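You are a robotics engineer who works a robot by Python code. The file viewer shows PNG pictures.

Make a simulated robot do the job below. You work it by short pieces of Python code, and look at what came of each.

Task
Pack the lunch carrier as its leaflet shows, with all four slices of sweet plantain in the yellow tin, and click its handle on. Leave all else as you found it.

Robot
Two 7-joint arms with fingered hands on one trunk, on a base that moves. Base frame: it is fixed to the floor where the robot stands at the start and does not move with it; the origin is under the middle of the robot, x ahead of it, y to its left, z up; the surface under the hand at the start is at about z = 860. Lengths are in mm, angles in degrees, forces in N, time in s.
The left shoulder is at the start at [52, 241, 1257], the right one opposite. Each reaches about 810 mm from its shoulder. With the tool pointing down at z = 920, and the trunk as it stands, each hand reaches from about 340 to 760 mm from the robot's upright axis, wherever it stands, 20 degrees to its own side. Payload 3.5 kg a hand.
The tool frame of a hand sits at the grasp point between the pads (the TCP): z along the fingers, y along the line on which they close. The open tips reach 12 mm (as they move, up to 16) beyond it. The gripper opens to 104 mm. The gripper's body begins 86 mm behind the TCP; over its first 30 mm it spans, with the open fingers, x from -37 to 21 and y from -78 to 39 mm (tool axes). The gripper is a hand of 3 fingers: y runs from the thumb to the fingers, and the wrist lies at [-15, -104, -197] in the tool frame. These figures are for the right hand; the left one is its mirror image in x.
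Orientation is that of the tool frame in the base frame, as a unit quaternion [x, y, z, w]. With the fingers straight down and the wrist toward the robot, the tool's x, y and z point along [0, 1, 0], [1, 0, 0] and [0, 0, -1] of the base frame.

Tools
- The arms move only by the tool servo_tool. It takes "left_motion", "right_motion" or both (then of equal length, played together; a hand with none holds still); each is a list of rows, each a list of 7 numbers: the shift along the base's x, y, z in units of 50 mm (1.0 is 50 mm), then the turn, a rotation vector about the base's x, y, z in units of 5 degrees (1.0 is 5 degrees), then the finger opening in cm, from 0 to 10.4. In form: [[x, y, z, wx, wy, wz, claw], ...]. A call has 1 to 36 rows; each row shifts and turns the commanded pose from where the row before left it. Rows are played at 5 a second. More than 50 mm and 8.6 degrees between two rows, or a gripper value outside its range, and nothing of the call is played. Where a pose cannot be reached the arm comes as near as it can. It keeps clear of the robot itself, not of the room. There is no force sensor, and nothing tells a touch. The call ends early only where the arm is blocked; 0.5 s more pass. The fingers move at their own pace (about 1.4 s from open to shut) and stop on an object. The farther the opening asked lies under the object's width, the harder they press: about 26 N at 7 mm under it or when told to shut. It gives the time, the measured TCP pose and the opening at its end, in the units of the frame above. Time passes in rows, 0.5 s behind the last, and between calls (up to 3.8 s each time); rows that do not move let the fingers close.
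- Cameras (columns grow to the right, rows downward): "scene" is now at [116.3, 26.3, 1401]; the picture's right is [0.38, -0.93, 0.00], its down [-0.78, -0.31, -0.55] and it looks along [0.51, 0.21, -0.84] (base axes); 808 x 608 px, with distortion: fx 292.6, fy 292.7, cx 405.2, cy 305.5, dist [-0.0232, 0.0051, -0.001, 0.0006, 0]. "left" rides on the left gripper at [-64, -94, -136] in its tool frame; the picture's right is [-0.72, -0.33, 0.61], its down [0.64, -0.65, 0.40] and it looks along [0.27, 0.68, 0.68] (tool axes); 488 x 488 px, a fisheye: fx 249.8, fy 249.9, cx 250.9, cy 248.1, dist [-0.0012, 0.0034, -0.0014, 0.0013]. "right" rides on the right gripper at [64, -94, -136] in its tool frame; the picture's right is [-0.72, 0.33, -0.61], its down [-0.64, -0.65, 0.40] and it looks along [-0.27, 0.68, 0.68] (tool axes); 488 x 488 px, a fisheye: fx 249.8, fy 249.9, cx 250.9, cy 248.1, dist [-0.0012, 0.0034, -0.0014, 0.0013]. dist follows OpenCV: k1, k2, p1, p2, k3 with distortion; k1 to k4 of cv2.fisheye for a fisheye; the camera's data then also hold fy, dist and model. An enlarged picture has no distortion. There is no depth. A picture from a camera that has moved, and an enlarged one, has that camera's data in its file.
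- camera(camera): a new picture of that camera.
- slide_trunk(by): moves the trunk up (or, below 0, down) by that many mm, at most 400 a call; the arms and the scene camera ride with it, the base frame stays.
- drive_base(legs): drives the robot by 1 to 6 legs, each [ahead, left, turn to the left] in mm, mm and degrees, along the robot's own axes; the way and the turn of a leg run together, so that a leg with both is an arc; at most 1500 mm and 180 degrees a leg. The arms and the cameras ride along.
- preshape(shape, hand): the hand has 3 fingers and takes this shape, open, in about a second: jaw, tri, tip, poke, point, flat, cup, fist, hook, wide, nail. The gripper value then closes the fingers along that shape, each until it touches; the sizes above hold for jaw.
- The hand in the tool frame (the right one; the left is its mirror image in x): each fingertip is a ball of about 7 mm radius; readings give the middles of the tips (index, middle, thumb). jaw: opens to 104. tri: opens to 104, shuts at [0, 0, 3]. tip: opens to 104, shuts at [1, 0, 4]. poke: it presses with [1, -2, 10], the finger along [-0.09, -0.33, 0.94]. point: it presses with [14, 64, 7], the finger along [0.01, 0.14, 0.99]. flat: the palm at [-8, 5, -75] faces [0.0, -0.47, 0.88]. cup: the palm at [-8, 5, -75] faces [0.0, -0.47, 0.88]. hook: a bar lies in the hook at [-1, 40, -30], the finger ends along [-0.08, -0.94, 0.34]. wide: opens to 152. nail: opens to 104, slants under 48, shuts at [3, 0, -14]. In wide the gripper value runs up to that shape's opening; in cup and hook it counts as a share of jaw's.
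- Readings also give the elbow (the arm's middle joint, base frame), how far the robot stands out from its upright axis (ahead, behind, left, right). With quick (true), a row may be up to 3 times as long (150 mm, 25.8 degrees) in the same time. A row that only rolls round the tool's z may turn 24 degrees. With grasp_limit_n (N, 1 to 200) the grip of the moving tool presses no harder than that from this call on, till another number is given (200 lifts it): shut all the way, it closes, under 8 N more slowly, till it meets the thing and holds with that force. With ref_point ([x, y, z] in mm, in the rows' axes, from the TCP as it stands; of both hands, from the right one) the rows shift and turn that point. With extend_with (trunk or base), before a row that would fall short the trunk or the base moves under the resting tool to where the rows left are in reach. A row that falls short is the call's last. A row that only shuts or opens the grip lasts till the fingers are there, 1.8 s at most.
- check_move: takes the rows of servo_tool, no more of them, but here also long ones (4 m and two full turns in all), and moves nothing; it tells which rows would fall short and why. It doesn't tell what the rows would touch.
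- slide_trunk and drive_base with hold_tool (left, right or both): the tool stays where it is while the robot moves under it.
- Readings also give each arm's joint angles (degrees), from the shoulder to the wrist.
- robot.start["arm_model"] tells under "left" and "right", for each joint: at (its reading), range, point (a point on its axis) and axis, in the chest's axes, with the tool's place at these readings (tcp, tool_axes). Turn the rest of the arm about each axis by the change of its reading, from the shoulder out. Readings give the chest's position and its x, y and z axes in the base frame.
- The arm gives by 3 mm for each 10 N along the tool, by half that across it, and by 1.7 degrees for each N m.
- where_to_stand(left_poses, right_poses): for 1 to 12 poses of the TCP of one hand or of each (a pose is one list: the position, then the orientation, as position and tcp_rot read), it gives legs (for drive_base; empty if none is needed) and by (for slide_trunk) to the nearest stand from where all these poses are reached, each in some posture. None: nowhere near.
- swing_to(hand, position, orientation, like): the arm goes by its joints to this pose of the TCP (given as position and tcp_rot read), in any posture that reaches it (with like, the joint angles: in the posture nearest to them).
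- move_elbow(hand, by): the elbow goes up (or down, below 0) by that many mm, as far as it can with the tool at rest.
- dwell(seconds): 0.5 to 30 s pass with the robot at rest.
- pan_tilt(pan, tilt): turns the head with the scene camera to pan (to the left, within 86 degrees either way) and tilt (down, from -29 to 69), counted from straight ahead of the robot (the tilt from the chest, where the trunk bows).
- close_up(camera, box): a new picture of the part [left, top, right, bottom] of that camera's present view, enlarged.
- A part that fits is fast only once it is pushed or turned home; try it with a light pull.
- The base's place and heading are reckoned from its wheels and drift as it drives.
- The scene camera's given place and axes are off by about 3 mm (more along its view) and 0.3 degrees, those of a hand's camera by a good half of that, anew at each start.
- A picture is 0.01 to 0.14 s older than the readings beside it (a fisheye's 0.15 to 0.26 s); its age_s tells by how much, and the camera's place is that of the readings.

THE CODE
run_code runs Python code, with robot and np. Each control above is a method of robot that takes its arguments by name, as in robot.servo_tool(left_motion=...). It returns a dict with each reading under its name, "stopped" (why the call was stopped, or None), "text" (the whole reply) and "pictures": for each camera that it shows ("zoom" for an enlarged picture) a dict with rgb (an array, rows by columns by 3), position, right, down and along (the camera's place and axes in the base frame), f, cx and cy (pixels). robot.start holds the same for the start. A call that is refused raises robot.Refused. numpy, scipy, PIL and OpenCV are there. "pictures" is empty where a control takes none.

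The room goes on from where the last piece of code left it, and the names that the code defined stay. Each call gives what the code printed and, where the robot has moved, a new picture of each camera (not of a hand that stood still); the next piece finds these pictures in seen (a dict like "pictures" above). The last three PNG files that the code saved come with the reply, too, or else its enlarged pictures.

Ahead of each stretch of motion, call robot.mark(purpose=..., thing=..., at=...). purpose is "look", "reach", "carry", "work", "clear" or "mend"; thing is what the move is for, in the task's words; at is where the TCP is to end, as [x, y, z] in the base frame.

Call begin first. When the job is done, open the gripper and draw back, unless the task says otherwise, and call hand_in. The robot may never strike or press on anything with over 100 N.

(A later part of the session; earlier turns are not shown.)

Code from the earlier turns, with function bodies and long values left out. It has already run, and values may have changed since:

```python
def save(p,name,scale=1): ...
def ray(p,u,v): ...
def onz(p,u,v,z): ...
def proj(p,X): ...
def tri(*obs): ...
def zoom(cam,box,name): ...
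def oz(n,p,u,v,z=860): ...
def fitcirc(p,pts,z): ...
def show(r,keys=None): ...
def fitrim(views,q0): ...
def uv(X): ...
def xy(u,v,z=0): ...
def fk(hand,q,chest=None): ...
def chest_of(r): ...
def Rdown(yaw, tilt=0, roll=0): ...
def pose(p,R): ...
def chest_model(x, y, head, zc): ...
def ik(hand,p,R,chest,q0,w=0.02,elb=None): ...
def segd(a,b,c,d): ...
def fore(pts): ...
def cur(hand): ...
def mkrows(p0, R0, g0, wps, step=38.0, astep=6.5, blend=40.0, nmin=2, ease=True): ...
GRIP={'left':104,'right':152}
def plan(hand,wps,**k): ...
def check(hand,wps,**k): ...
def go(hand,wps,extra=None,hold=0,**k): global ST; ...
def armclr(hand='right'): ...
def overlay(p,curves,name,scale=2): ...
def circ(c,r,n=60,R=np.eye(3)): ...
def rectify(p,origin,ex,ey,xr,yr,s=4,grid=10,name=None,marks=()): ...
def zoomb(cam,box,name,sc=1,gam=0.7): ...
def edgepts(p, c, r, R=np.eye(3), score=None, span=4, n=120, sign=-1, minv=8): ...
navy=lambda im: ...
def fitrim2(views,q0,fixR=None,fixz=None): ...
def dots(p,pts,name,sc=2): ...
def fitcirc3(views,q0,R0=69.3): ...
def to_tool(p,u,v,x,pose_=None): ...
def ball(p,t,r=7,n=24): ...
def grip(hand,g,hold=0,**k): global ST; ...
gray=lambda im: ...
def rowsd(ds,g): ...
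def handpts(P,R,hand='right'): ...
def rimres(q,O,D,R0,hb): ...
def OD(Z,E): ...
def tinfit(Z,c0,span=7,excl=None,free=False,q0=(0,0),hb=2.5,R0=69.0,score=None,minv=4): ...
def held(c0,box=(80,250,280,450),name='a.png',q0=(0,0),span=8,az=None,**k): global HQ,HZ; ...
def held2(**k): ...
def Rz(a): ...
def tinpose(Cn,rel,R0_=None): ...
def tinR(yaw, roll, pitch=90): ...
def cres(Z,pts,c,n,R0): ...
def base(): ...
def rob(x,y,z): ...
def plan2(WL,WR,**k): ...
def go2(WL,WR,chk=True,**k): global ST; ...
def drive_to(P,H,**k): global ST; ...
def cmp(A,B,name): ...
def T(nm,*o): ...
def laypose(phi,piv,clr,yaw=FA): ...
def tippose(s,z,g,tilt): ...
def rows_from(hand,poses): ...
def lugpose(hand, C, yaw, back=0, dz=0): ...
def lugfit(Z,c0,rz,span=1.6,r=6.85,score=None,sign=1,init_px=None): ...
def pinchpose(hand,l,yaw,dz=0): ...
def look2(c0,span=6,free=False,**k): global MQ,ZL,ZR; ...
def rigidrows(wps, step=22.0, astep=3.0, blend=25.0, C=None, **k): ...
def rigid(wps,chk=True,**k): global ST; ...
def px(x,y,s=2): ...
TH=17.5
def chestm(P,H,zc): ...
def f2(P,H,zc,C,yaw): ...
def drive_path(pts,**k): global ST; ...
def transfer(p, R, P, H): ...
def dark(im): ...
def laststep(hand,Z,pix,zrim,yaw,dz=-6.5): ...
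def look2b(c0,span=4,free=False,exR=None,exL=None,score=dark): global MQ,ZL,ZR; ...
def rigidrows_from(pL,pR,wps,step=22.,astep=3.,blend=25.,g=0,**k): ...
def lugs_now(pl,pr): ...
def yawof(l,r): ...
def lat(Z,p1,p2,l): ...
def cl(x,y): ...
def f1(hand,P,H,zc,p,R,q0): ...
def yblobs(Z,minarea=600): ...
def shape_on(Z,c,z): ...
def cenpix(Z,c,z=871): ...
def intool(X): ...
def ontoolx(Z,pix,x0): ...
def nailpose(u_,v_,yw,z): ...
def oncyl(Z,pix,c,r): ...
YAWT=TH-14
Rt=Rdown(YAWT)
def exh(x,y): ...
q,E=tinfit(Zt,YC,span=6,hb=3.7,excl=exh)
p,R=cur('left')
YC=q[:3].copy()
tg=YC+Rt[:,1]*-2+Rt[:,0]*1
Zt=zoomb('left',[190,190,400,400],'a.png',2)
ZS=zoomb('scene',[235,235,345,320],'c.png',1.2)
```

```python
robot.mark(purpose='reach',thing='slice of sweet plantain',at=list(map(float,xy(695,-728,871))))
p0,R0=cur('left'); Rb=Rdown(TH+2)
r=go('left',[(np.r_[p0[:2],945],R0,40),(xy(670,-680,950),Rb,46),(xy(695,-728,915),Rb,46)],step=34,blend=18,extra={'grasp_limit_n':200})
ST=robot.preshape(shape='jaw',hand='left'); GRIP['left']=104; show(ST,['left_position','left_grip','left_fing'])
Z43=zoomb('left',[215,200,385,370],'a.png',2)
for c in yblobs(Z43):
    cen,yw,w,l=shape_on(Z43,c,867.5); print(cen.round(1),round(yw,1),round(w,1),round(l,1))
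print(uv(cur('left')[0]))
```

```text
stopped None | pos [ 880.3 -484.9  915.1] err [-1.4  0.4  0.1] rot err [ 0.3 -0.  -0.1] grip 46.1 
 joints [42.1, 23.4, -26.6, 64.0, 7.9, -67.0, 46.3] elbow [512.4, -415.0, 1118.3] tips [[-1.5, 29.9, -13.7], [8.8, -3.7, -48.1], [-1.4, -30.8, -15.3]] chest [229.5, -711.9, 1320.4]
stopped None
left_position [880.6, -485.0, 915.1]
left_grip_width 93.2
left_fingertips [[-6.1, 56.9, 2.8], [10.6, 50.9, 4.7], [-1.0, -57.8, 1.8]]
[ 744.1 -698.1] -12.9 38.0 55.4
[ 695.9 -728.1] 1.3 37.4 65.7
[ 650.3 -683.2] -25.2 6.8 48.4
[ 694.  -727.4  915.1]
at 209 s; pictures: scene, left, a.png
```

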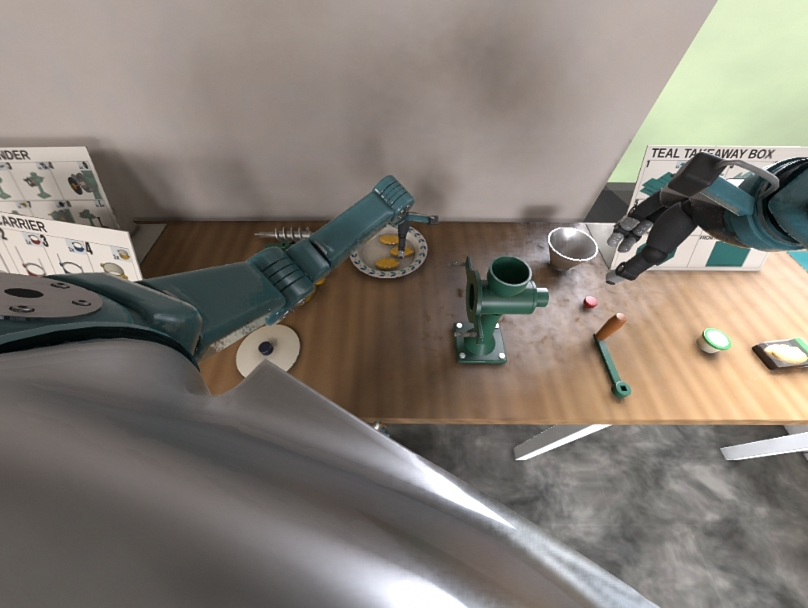

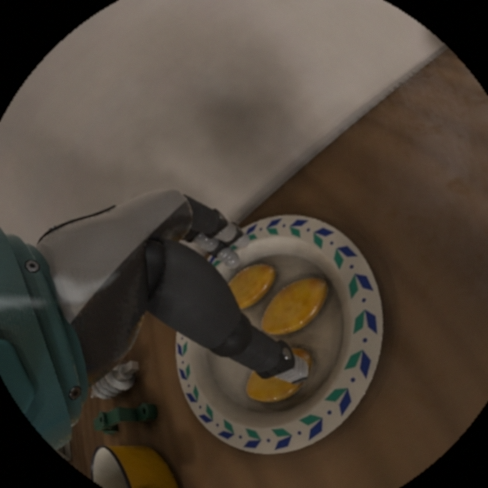

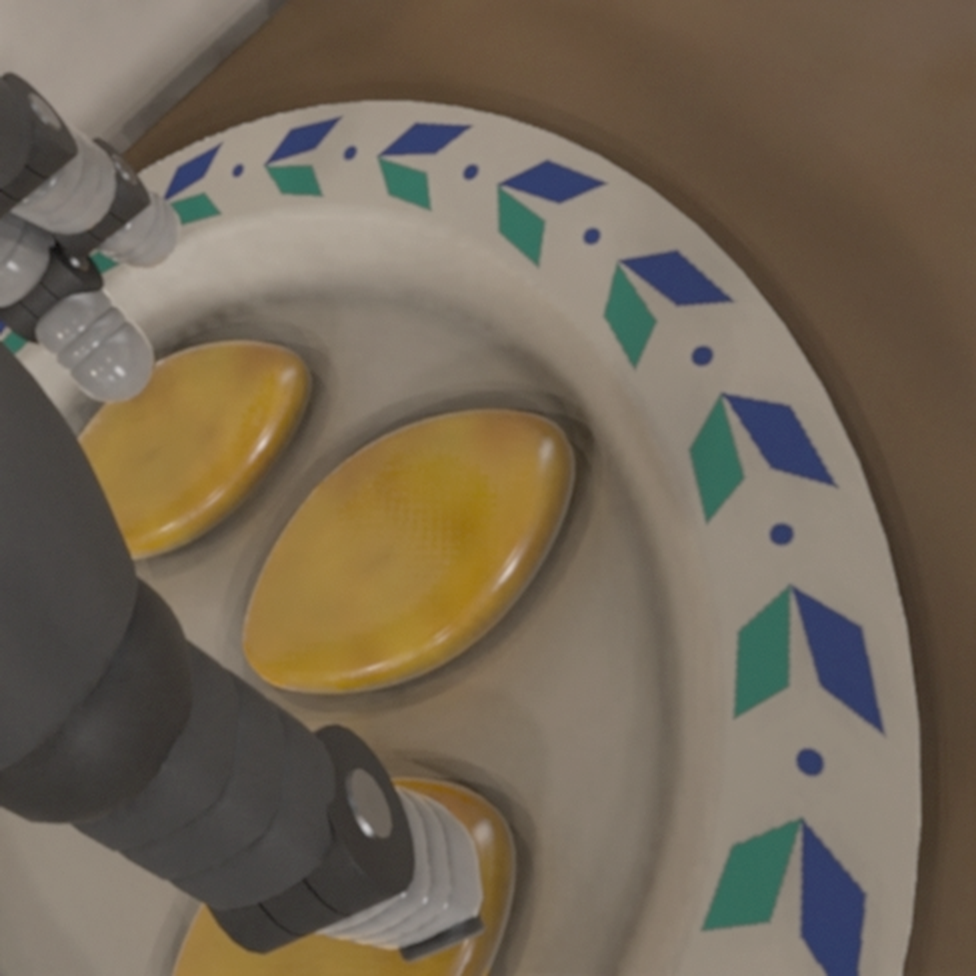

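```python
def jawpick(u_,v_,yw,zc=870.5,g=43,wait=0,lim=6):
    global ST
    R=Rdown(TH+yw); tg=xy(u_,v_,zc)
    rows=plan('left',[(tg+[0,0,22],R,g),(tg,R,g)],step=11,blend=3)
    for r_ in rows: r_[6]=g/10
    rows=[[0,0,0,0,0,0,g/10]]*wait+rows
    ST=robot.servo_tool(left_motion=rows,grasp_limit_n=200); print('down',uv(cur('left')[0]),ST['left_grip_width'],ST['left_fingertips'],ST['stopped'])
    ST=robot.servo_tool(left_motion=rowsd([[0,0,0]]*3,0),grasp_limit_n=lim); GRIP['left']=0
    print('shut',uv(cur('left')[0]),ST['left_grip_width'],ST['left_fingertips'],ST['t'])
jawpick(694.4,-730,1.5,wait=1)
ZL=zoomb('left',[205,225,345,365],'a.png',2); ZRr=zoomb('right',[35,165,95,225],'b.png',2)
```

```text
down [ 694.6 -733.   873.4] 42.5 [[-5.5, 26.6, 4.0], [11.1, 28.4, 4.4], [0.0, -30.3, 2.5]] None
shut [ 696.1 -733.   872.6] 31.4 [[-6.3, 22.0, 4.7], [11.2, 22.3, 3.9], [0.4, -24.1, 3.5]] 212.8
at 213 s; pictures: scene, left, a.png, b.png
```

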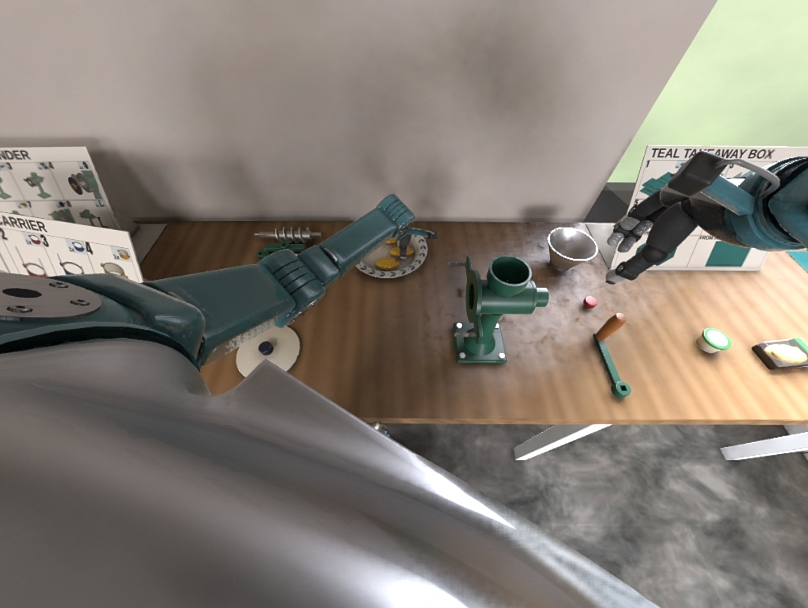

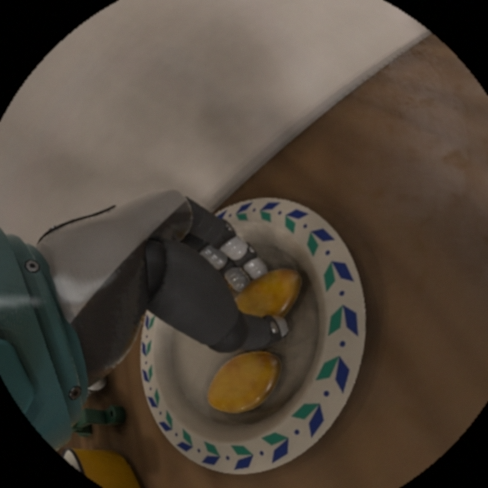

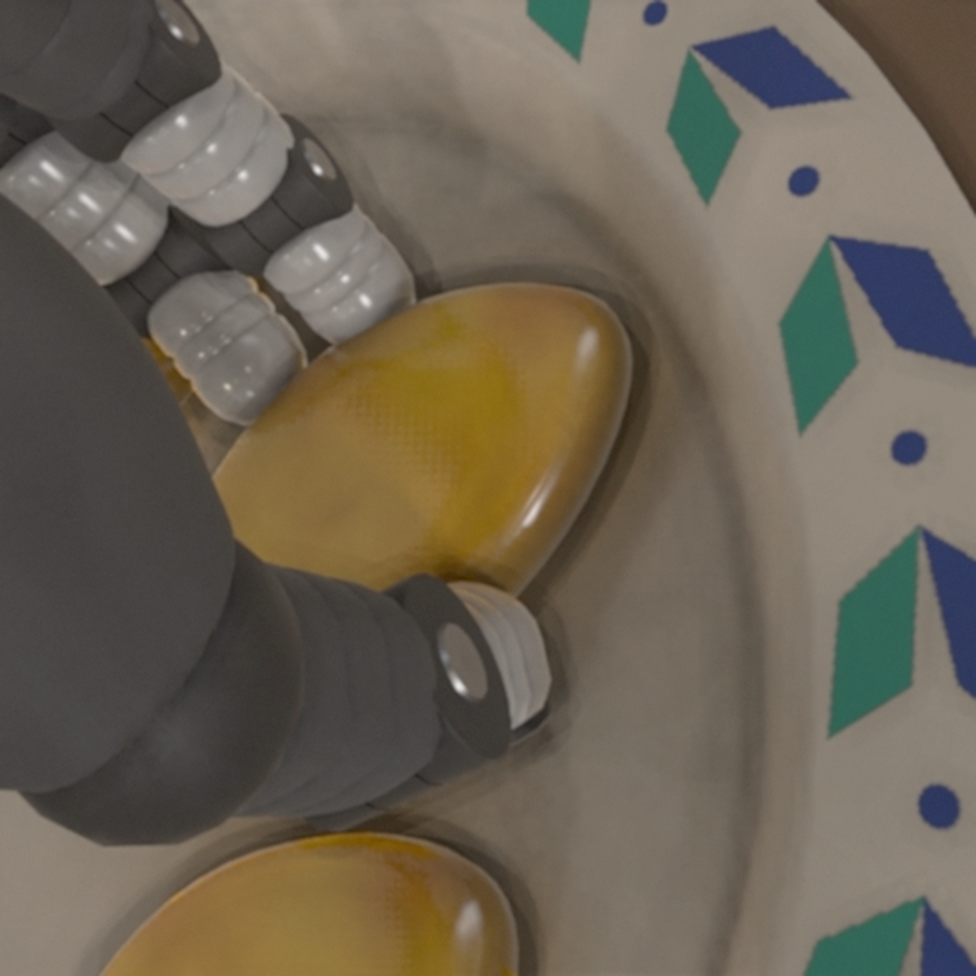

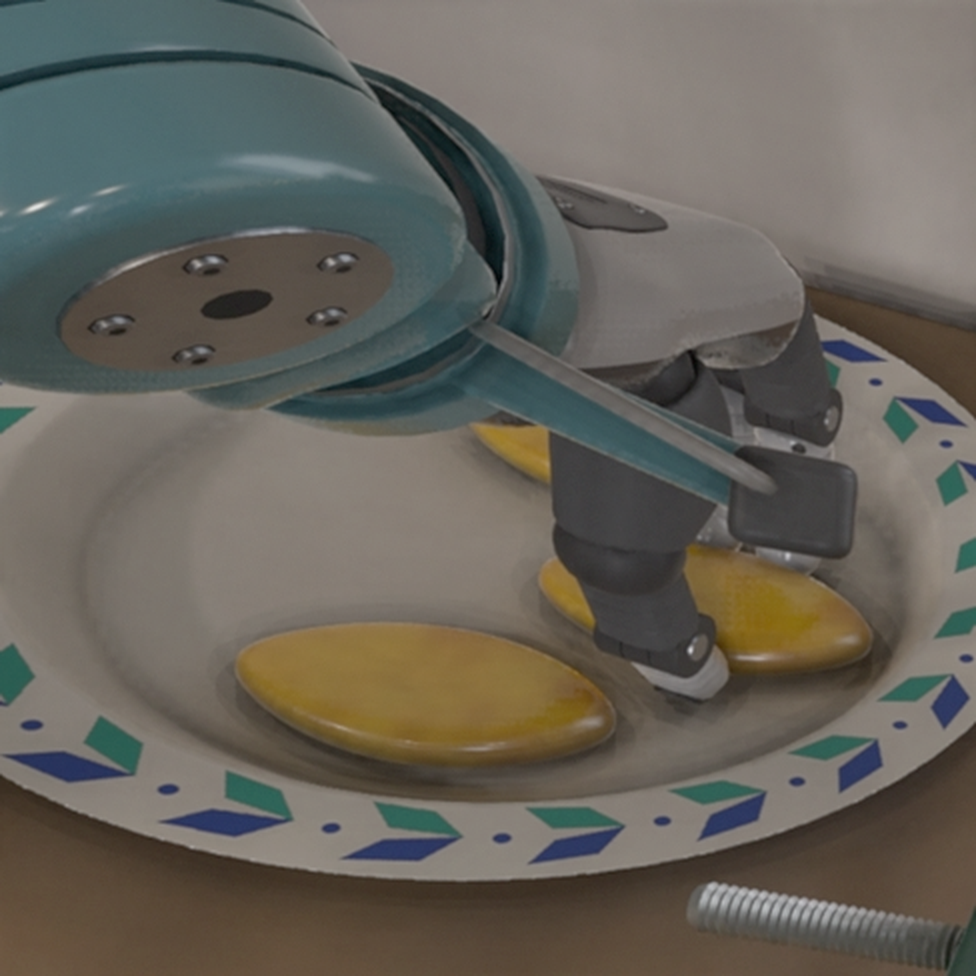

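```python
def liftcarry(off,zrel,offx=1.0,yaw=None):
    global ST
    Rt_=Rdown(YAWT if yaw is None else yaw); tg=YC+Rt_[:,1]*off+Rt_[:,0]*offx; tg[2]=zrel
    robot.mark(purpose='carry',thing='slice of sweet plantain',at=list(map(float,tg)))
    ST=robot.servo_tool(left_motion=rowsd([[0,0,5],[0,0,8],[0,0,9],[0,0,9]],0)); print('lifted',ST['left_grip_width'],ST['left_fingertips'])
    if ST['left_grip_width']<27: return False
    p0,R0=cur('left'); top=np.r_[tg[:2],962]; d=top-p0; d[2]=0; d/=np.linalg.norm(d)
    go('left',[(np.r_[(p0+d*45)[:2],962],R0,0),(top,Rt_,0),(tg+[0,0,30],Rt_,0),(tg,Rt_,0)],step=26,blend=16)
    return True
if liftcarry(18,893):
    Zt=zoomb('left',[190,190,400,400],'a.png',2); ZS=zoomb('scene',[235,235,345,320],'c.png',1.2)
```

```text
lifted 14.1 [[-5.6, 13.1, 3.7], [10.7, 15.1, 4.2], [0.4, -15.5, 2.9]]
at 214 s; pictures: scene, left
```

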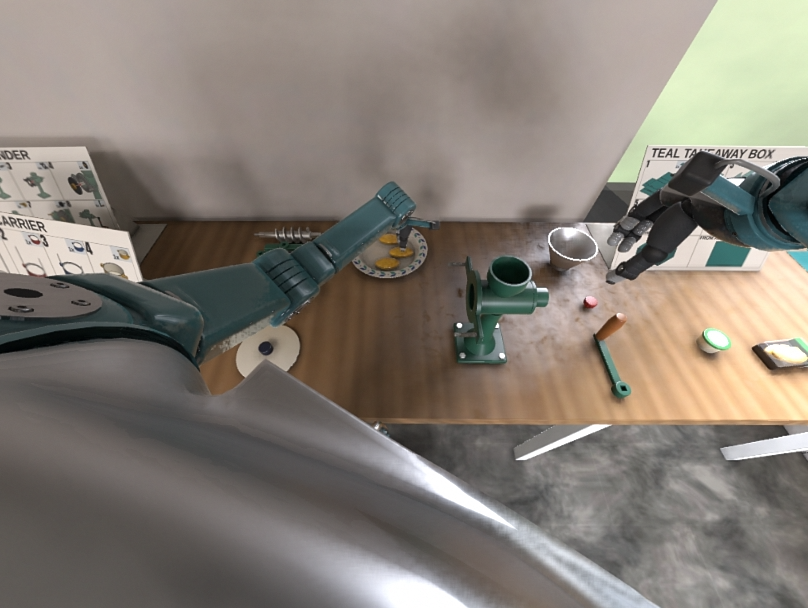

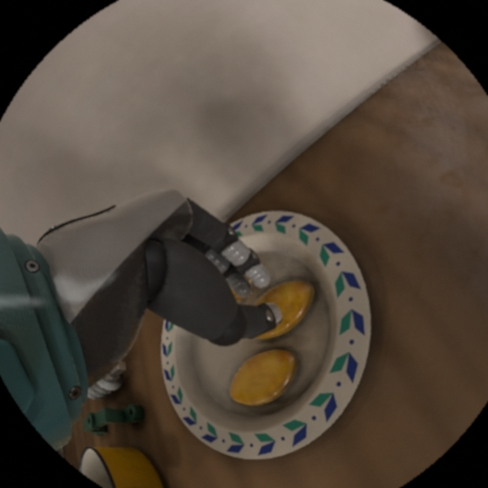

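```python
Z44=zoomb('left',[205,255,365,415],'a.png',2); Z44r=zoomb('right',[20,155,110,245],'b.png',1.5); Z44s=zoomb('scene',[345,218,435,286],'c.png',1.2)
for nm,Z,z in (('L',Z44,867.5),('R',Z44r,867.5),('S',Z44s,874)):
    for c in yblobs(Z):
        cen,yw,w,l=shape_on(Z,c,z); print(nm,cen.round(1),round(yw,1),round(w,1),round(l,1))
print(uv(cur('left')[0]))
```

```text
L [ 689.9 -729.3] 14.5 33.7 58.1
L [ 648.9 -687.5] 5.6 33.7 63.4
R [ 691.6 -723.9] 5.9 36.2 58.8
R [ 649.4 -687.6] 10.8 35.6 60.9
S [ 742.2 -692.6] -5.9 39.1 52.8
S [ 690.2 -727.8] 6.8 38.1 60.7
S [ 647.  -692.4] 10.7 39.0 63.1
[ 691.  -734.5  901.4]
at 214 s; pictures: a.png, b.png, c.png
```

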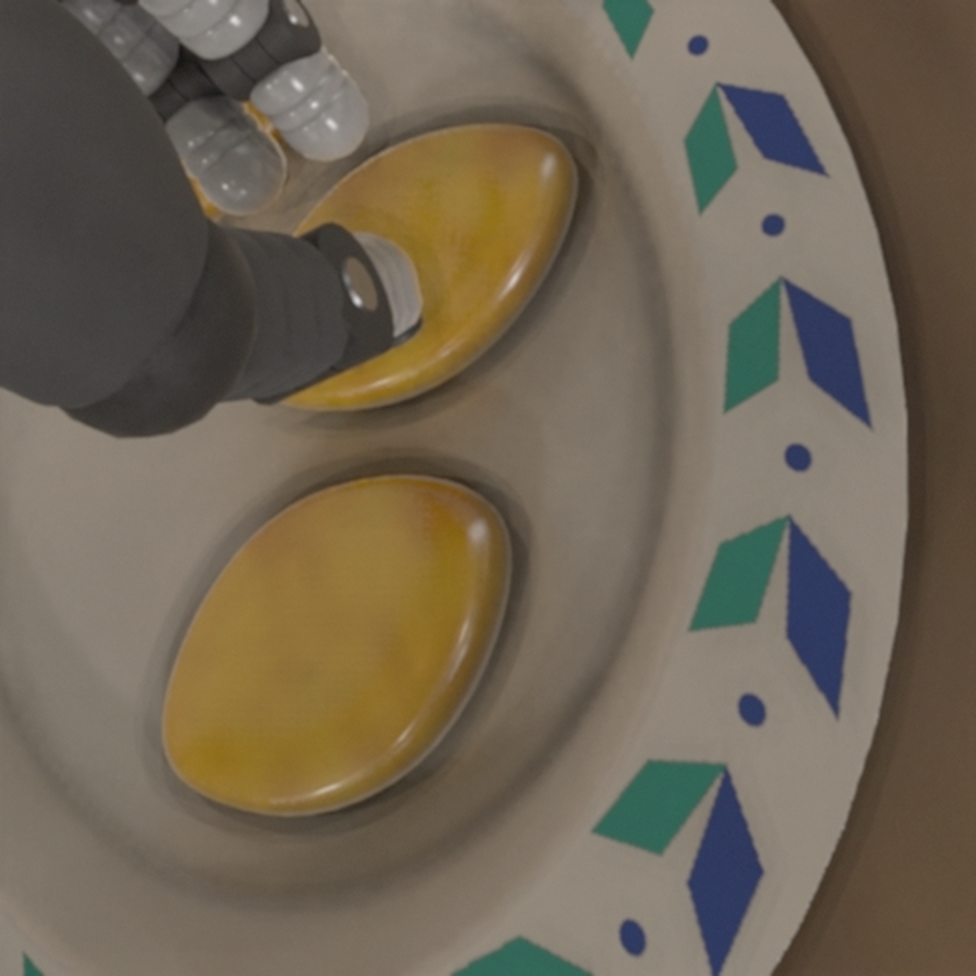

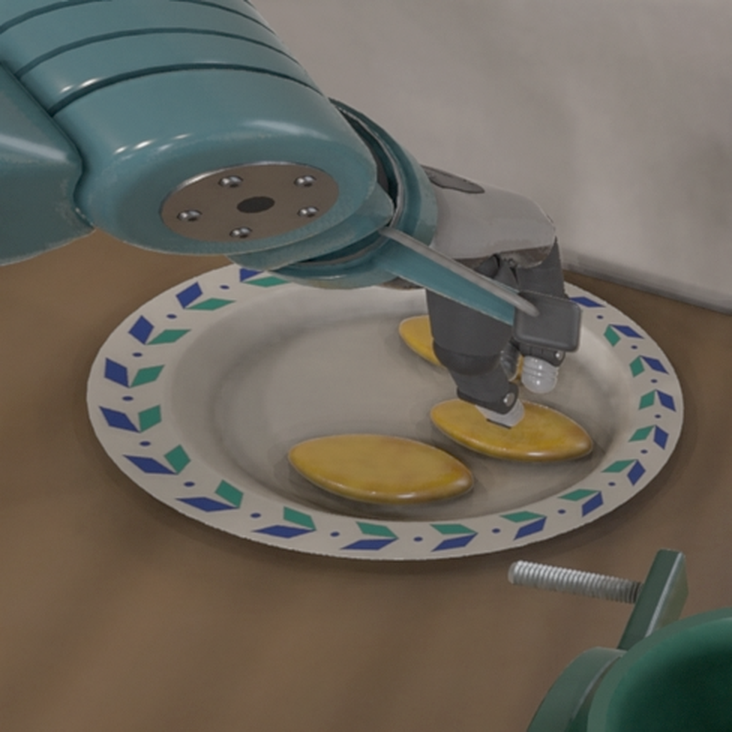

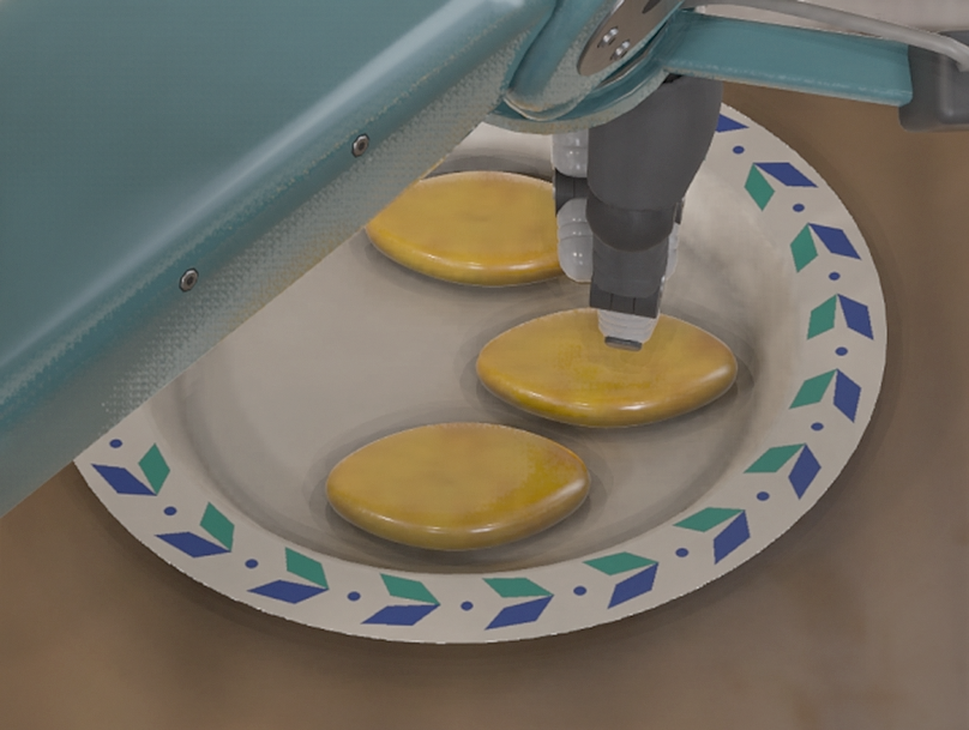

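```python
robot.mark(purpose='mend',thing='slice of sweet plantain',at=list(map(float,xy(727,-687,873))))
r=go('left',[(xy(742,-694,898),Rdown(TH-9),43)],step=20,extra={'grasp_limit_n':200})
def slices_now(box=(200,215,380,395),z=867.5,nm='a.png'):
    Z=zoomb('left',list(box),nm,2); out=[]
    for c in yblobs(Z):
        cen,yw,w,l=shape_on(Z,c,z); print(cen.round(1),round(yw,1),round(w,1),round(l,1)); out.append((cen,yw))
    print('TCP',uv(cur('left')[0]),ST['left_grip_width']); return Z,out
Z45,_=slices_now()
```

```text
stopped None | pos [ 917.6 -437.   897.6] err [ 1.3  1.8 -0.4] rot err [-0.1 -0.2  0.3] grip 38.1 
 joints [50.3, 24.3, -25.4, 41.1, 21.4, -48.6, 22.6] elbow [538.5, -415.5, 1150.8] tips [[-6.0, 28.2, 3.8], [10.7, 28.3, 4.1], [0.2, -29.6, 3.2]] chest [230.9, -714.4, 1321.0]
[ 745.4 -698.5] -20.7 39.9 56.9
[ 692.1 -726.9] -0.1 38.0 66.6
[ 656.9 -700.1] -16.1 21.4 47.7
TCP [ 743.7 -692.7  897.6] 38.1
at 216 s; pictures: scene, left, a.png
```

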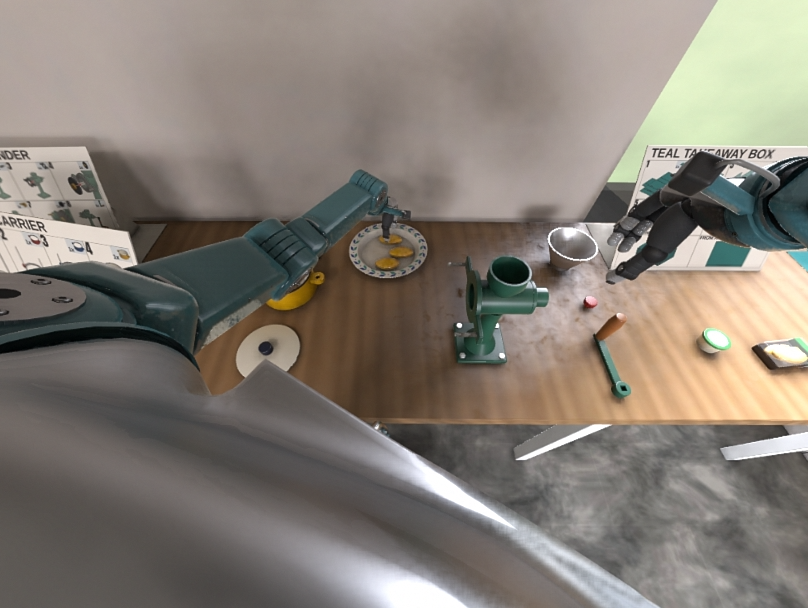

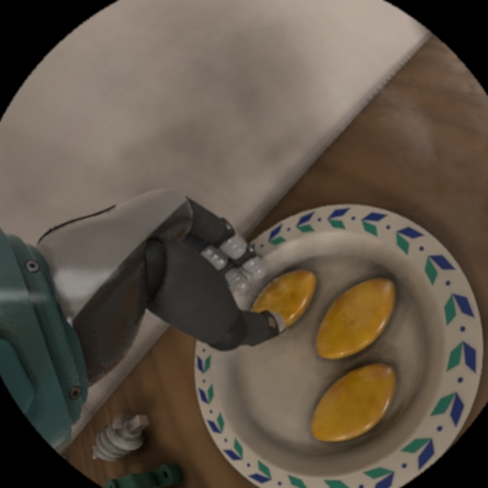

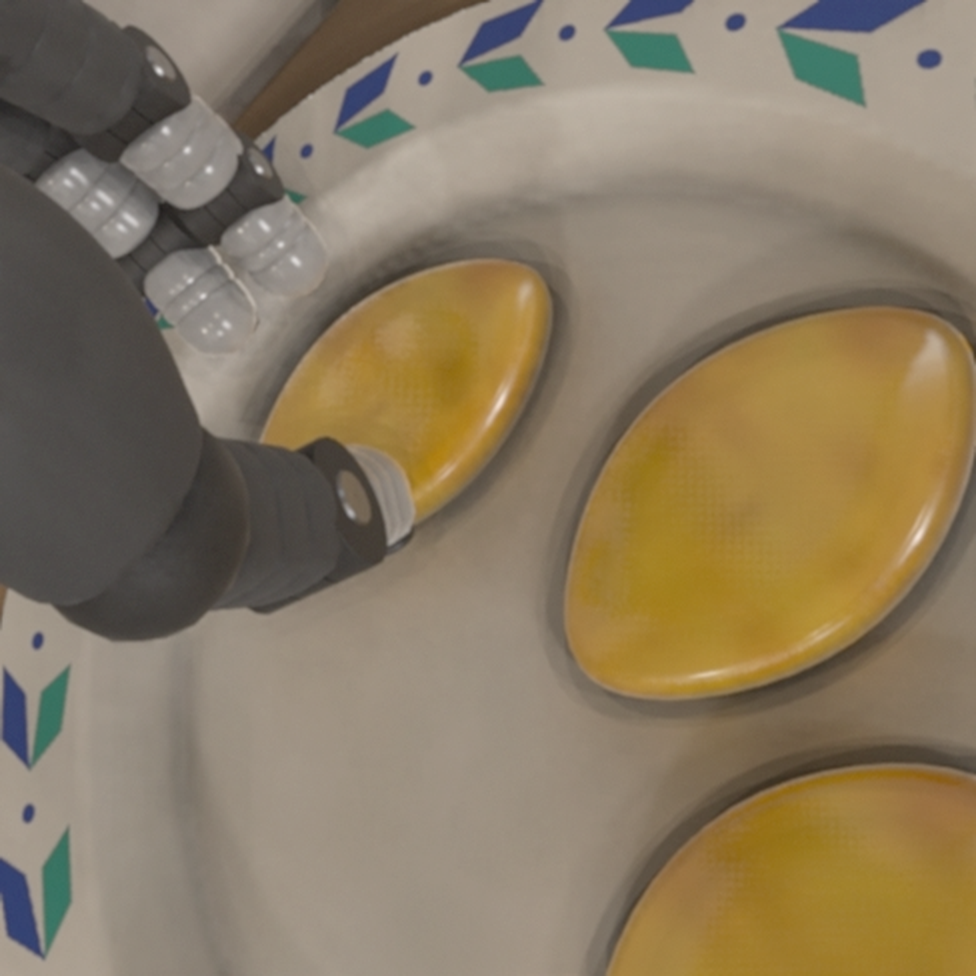

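```python
def slide(u_,v_,yw,path,zc=872.5,g=42):
    global ST
    R=Rdown(TH+yw); tg=xy(u_,v_,zc)
    rows=plan('left',[(tg+[0,0,14],R,g),(tg,R,g)],step=11,blend=3)
    for r_ in rows: r_[6]=g/10
    ST=robot.servo_tool(left_motion=rows+rowsd([[0,0,0]],0),grasp_limit_n=4); GRIP['left']=0
    print('shut',uv(cur('left')[0]),ST['left_grip_width'],ST['t'])
    p0,R0=cur('left'); off=p0-tg
    rows=plan('left',[(xy(a_,b_,zc)+off,Rdown(TH+y_),0) for a_,b_,y_ in path],step=9,blend=8)
    ST=robot.servo_tool(left_motion=rows); print('slid',uv(cur('left')[0]),ST['left_grip_width'])
    ST=robot.servo_tool(left_motion=rowsd([[0,0,0]],g),grasp_limit_n=200); GRIP['left']=g
slide(742.5,-695,-9,[(735,-688,-7),(726,-685,-5)])
p0,R0=cur('left')
r=go('left',[(p0+[0,0,24],R0,42),(xy(650.5,-689.5,897),Rdown(TH+6),42)],step=20,blend=8)
Z46,_=slices_now()
```

```text
shut [ 745.6 -693.8  876.6] 28.2 217.7
slid [ 727.8 -684.   876. ] 28.7
stopped None | pos [ 827.  -463.4  895. ] err [-0.7 -1.4 -2. ] rot err [-0.1  0.1 -0.3] grip 40.7 
 joints [31.0, 28.6, -25.0, 78.4, 6.8, -71.5, 53.7] elbow [472.8, -378.5, 1093.6] tips [[-6.4, 27.8, 3.6], [11.5, 27.7, 3.9], [-0.9, -29.1, 3.1]] chest [230.2, -714.3, 1321.7]
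[ 690.2 -725.5] 8.3 38.0 63.4
[ 723.2 -697.6] -76.3 28.3 36.2
[ 648.7 -694.6] -7.4 38.6 49.8
TCP [ 649.4 -690.6  895. ] 40.7
at 222 s; pictures: scene, left, a.png
```

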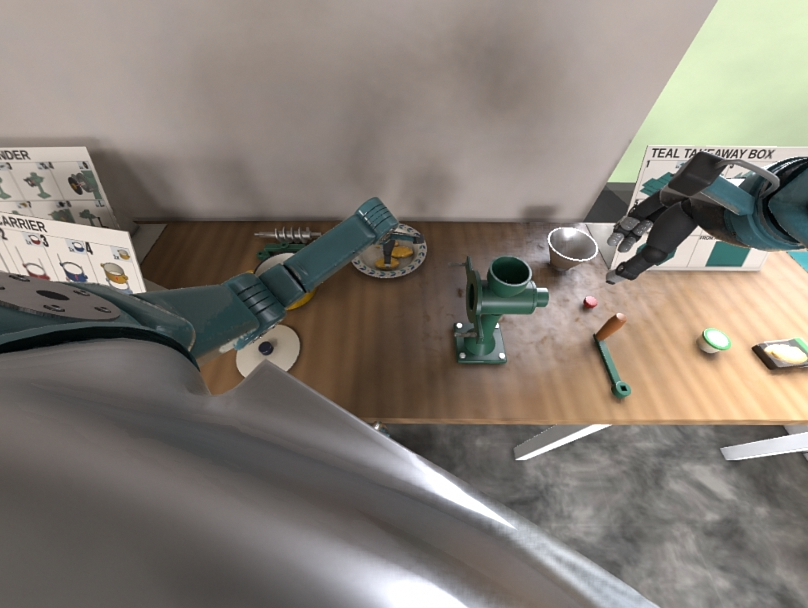

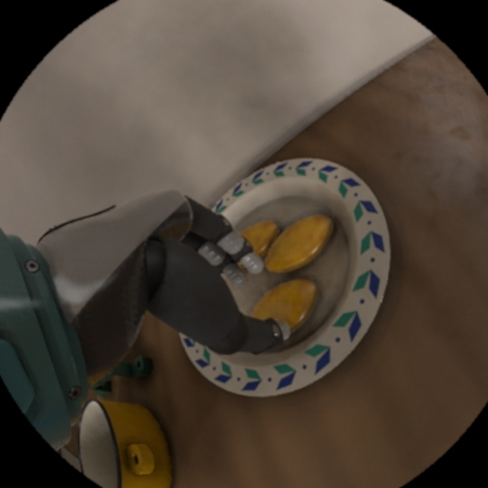

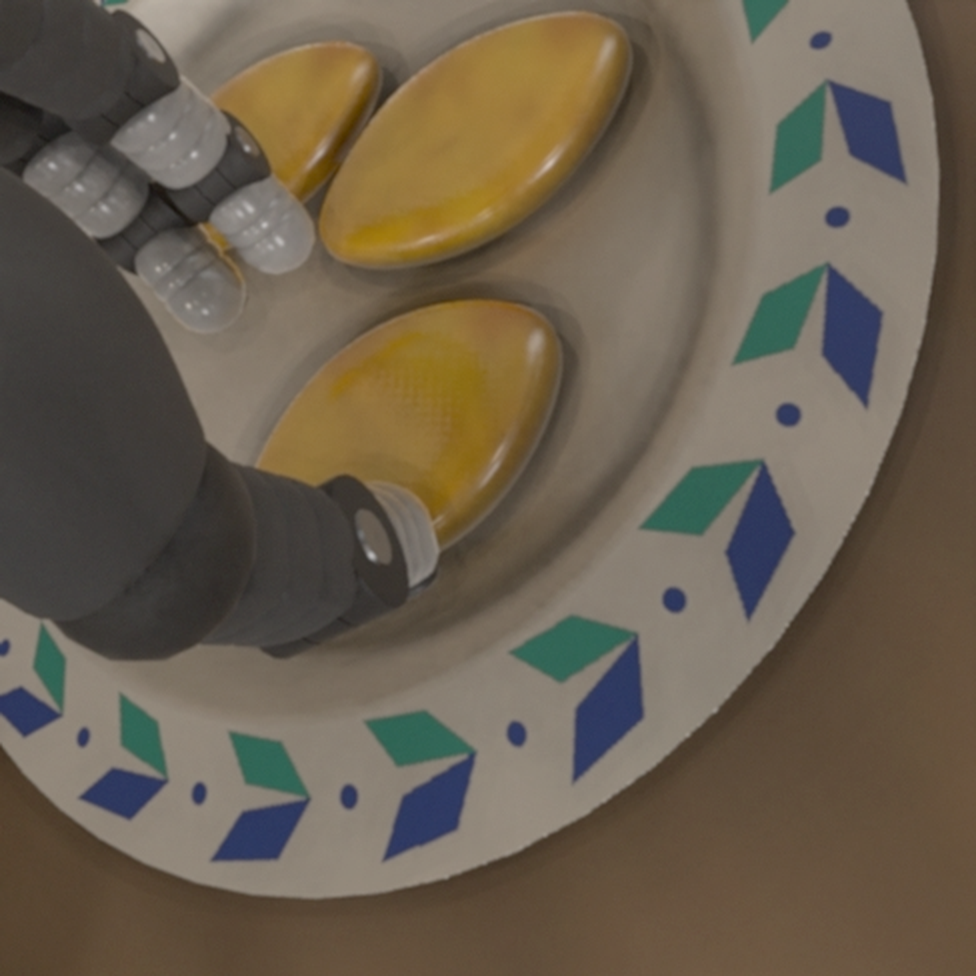

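```python
robot.mark(purpose='mend',thing='slice of sweet plantain',at=list(map(float,xy(680,-652,873))))
slide(648.5,-689.5,6,[(660,-670,5),(680,-653,4)])
p0,R0=cur('left')
r=go('left',[(xy(680,-651,903),R0,42)],step=20,blend=8)
ST=robot.preshape(shape='nail',hand='left'); GRIP['left']=104
Z47,_=slices_now((215,200,395,380)); ZRr=zoomb('right',[15,150,105,240],'b.png',1.5)
```

```text
shut [ 651.  -690.1  873.6] 33.4 223.6
slid [ 681.8 -654.1  875.3] 33.9
stopped None | pos [ 844.8 -415.2  901.6] err [ 0.5  1.2 -1.4] rot err [0. 0. 0.] grip 41.8 
 joints [32.4, 32.6, -22.5, 73.7, 12.4, -66.2, 46.8] elbow [476.6, -360.5, 1104.2] tips [[-5.9, 27.7, 4.2], [10.5, 28.4, 3.4], [0.4, -28.0, 3.2]] chest [230.2, -714.3, 1321.7]
[ 691.9 -724.7] -0.1 38.4 63.3
[ 725.9 -683.3] -4.2 37.7 65.1
[ 680.5 -654.1] 0.9 37.4 62.3
TCP [ 680.9 -650.   901.7] 101.5
at 228 s; pictures: scene, left, a.png, b.png
```

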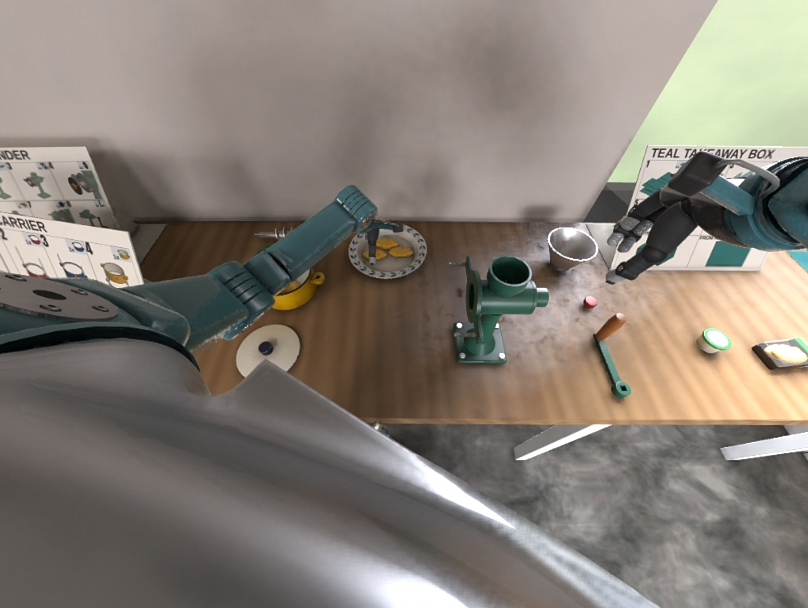

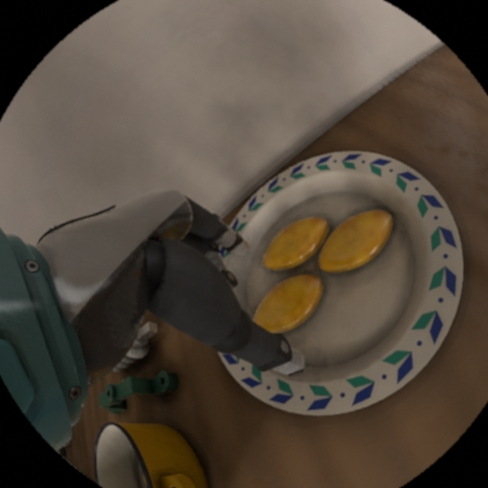

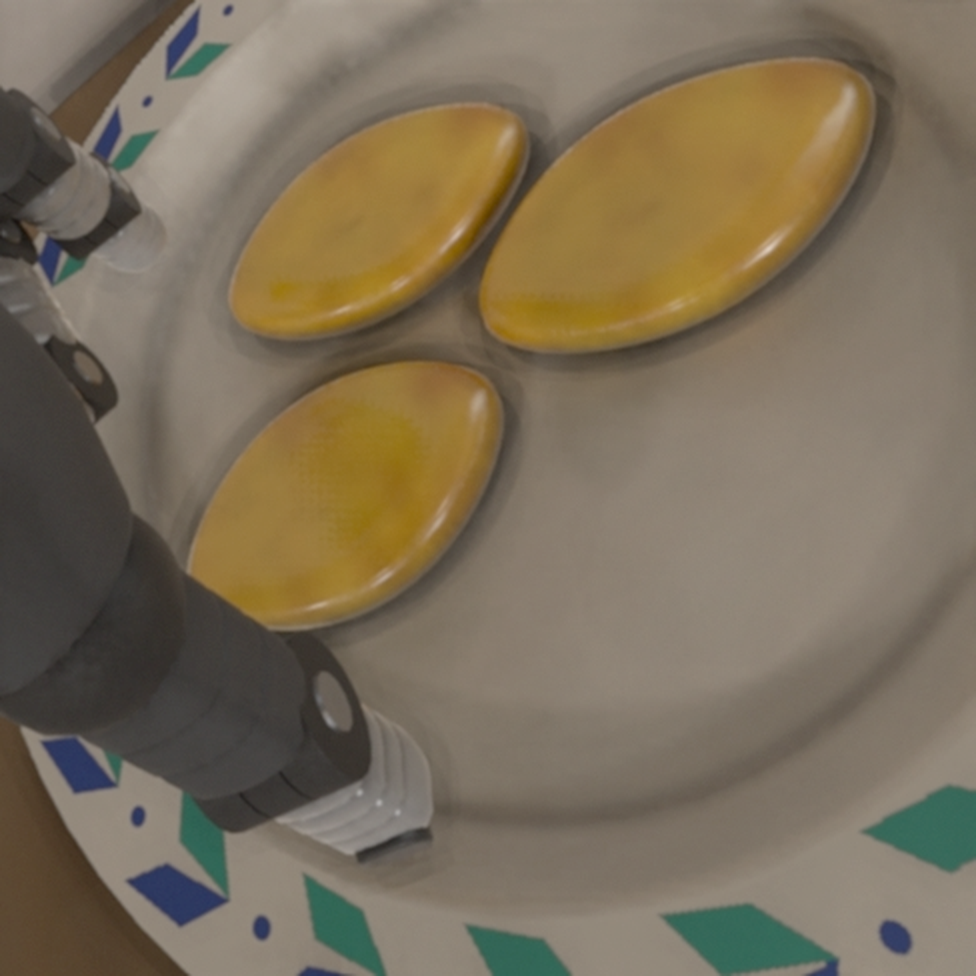

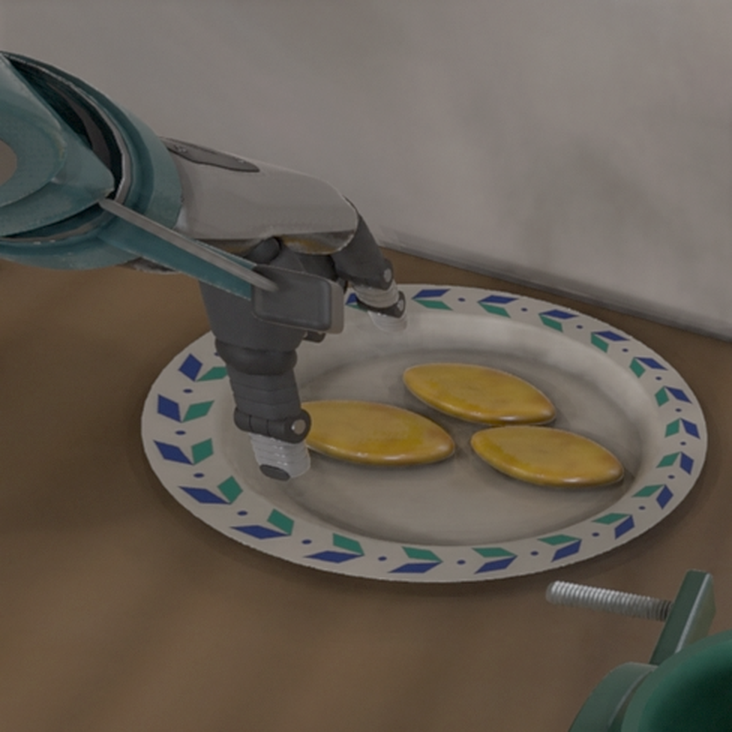

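```python
def nailpick(u_,v_,yw,zc=853.5,g=43,wait=0):
    global ST
    tg,R=nailpose(u_,v_,yw,zc)
    rows=plan('left',[(tg+[0,0,20],R,g),(tg,R,g)],step=12,blend=3)
    for r_ in rows: r_[6]=g/10
    rows=[[0,0,0,0,0,0,g/10]]*wait+rows
    ST=robot.servo_tool(left_motion=rows,grasp_limit_n=200); print('down',uv(cur('left')[0]),ST['left_grip_width'],ST['left_fingertips'],ST['stopped'])
    ST=robot.servo_tool(left_motion=rowsd([[0,0,0]]*2,0),grasp_limit_n=5); GRIP['left']=0
    print('shut',uv(cur('left')[0]),ST['left_grip_width'],ST['left_fingertips'],ST['t'])
robot.mark(purpose='reach',thing='slice of sweet plantain',at=list(map(float,xy(680,-652,854))))
nailpick(680.3,-652,8,wait=1)
ZL=zoomb('left',[195,225,345,375],'a.png',1.5); ZRr=zoomb('right',[20,165,80,225],'b.png',1.5)
```

```text
down [ 680.3 -650.8  854.8] 43.2 [[-1.0, 28.2, -13.8], [8.7, -4.7, -46.5], [-1.4, -29.8, -14.7]] None
shut [ 680.5 -652.   853.7] 35.8 [[-1.1, 23.6, -15.0], [9.1, -4.1, -49.4], [-1.2, -26.2, -14.9]] 232.4
at 232 s; pictures: scene, left, a.png, b.png
```

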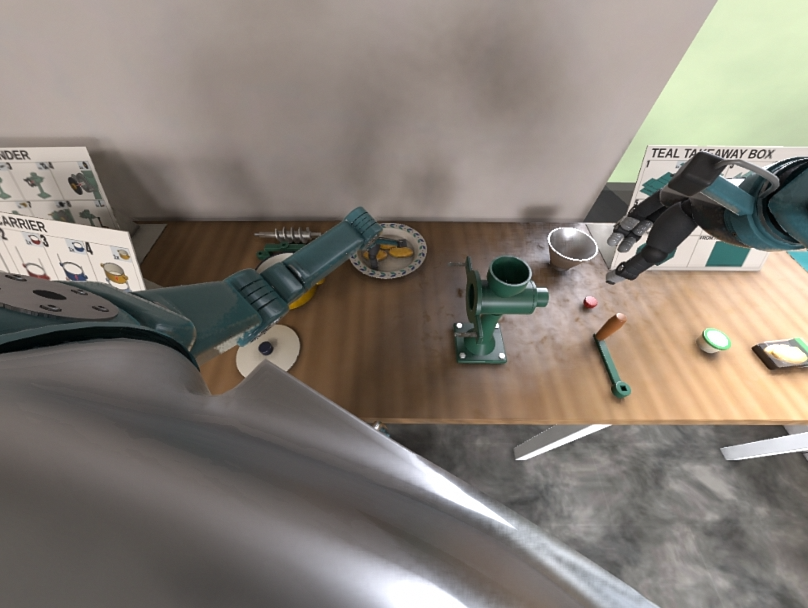

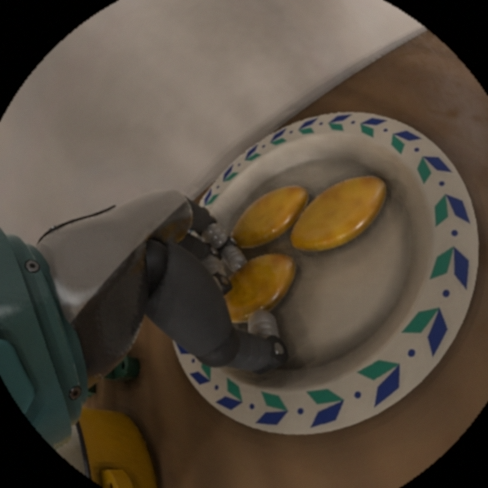

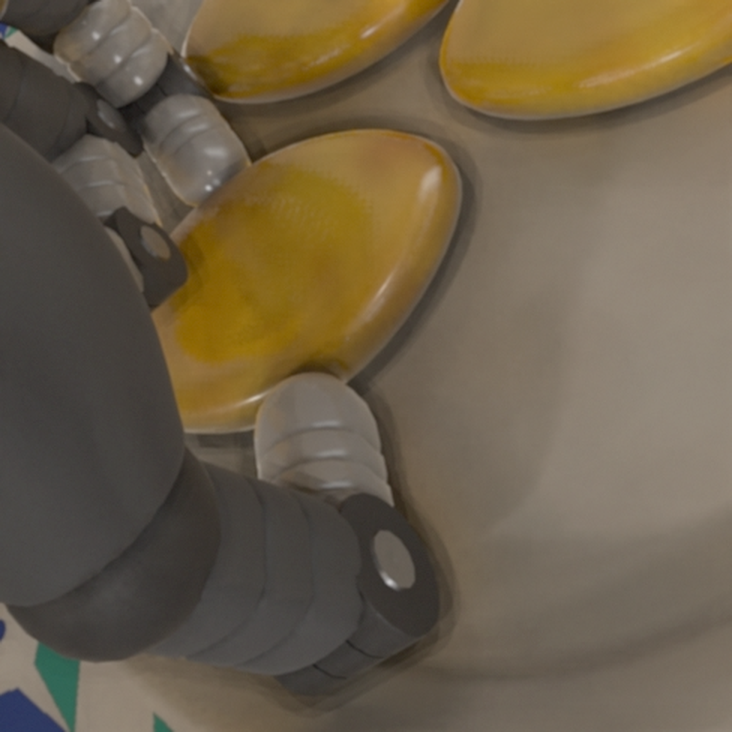

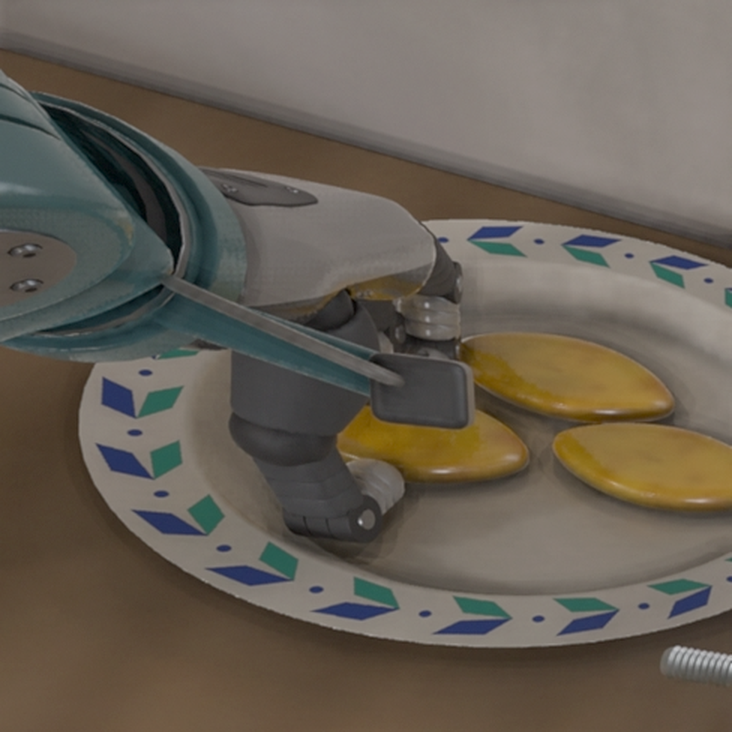

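```python
def liftcarry(off,zrel,offx=1.0,yaw=None):
    global ST
    Rt_=Rdown(YAWT if yaw is None else yaw); tg=YC+Rt_[:,1]*off+Rt_[:,0]*offx; tg[2]=zrel
    robot.mark(purpose='carry',thing='slice of sweet plantain',at=list(map(float,tg)))
    ST=robot.servo_tool(left_motion=rowsd([[0,0,0],[0,0,1],[0,0,6],[0,0,8],[0,0,8],[0,0,8]],0)); print('lifted',ST['left_grip_width'],ST['left_fingertips'])
    if ST['left_grip_width']<26: return False
    p0,R0=cur('left'); top=np.r_[tg[:2],948]; d=top-p0; d[2]=0; d/=np.linalg.norm(d)
    go('left',[(np.r_[(p0+d*45)[:2],948],R0,0),(top,Rt_,0),(np.r_[tg[:2],925],Rt_,0)],step=27,blend=14)
    return tg,Rt_
res=liftcarry(-2,877)
Zt=zoomb('left',[200,210,400,410],'a.png',2)
if res:
    q,E=tinfit(Zt,YC,span=6,hb=3.7,excl=exh); p,R=cur('left'); print('TCP rel tin',R.T@(p-q[:3]))
    ZS=zoomb('scene',[235,235,345,320],'c.png',1.2)
```

```text
lifted 32.0 [[-1.9, 22.5, -13.5], [9.0, -3.1, -57.3], [-1.2, -25.4, -15.2]]
stopped None | pos [ 660.2 -253.5  923.5] err [ 0.3 -0.4 -1.5] rot err [0.2 0.3 0.1] grip 32.1 
 joints [-35.7, 63.1, 20.5, 103.8, 47.4, -41.5, 27.3] elbow [291.2, -203.6, 1203.6] tips [[-1.9, 22.5, -13.5], [9.0, -3.1, -57.3], [-1.2, -25.4, -15.2]] chest [230.4, -712.6, 1319.9]
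rim [ 662.5 -254.5  927.2    0.     0. ] [0.07, 0.13, 0.18] 60
TCP rel tin [ 1.2 -2.2  3.7]
at 237 s; pictures: scene, left, a.png, c.png
```

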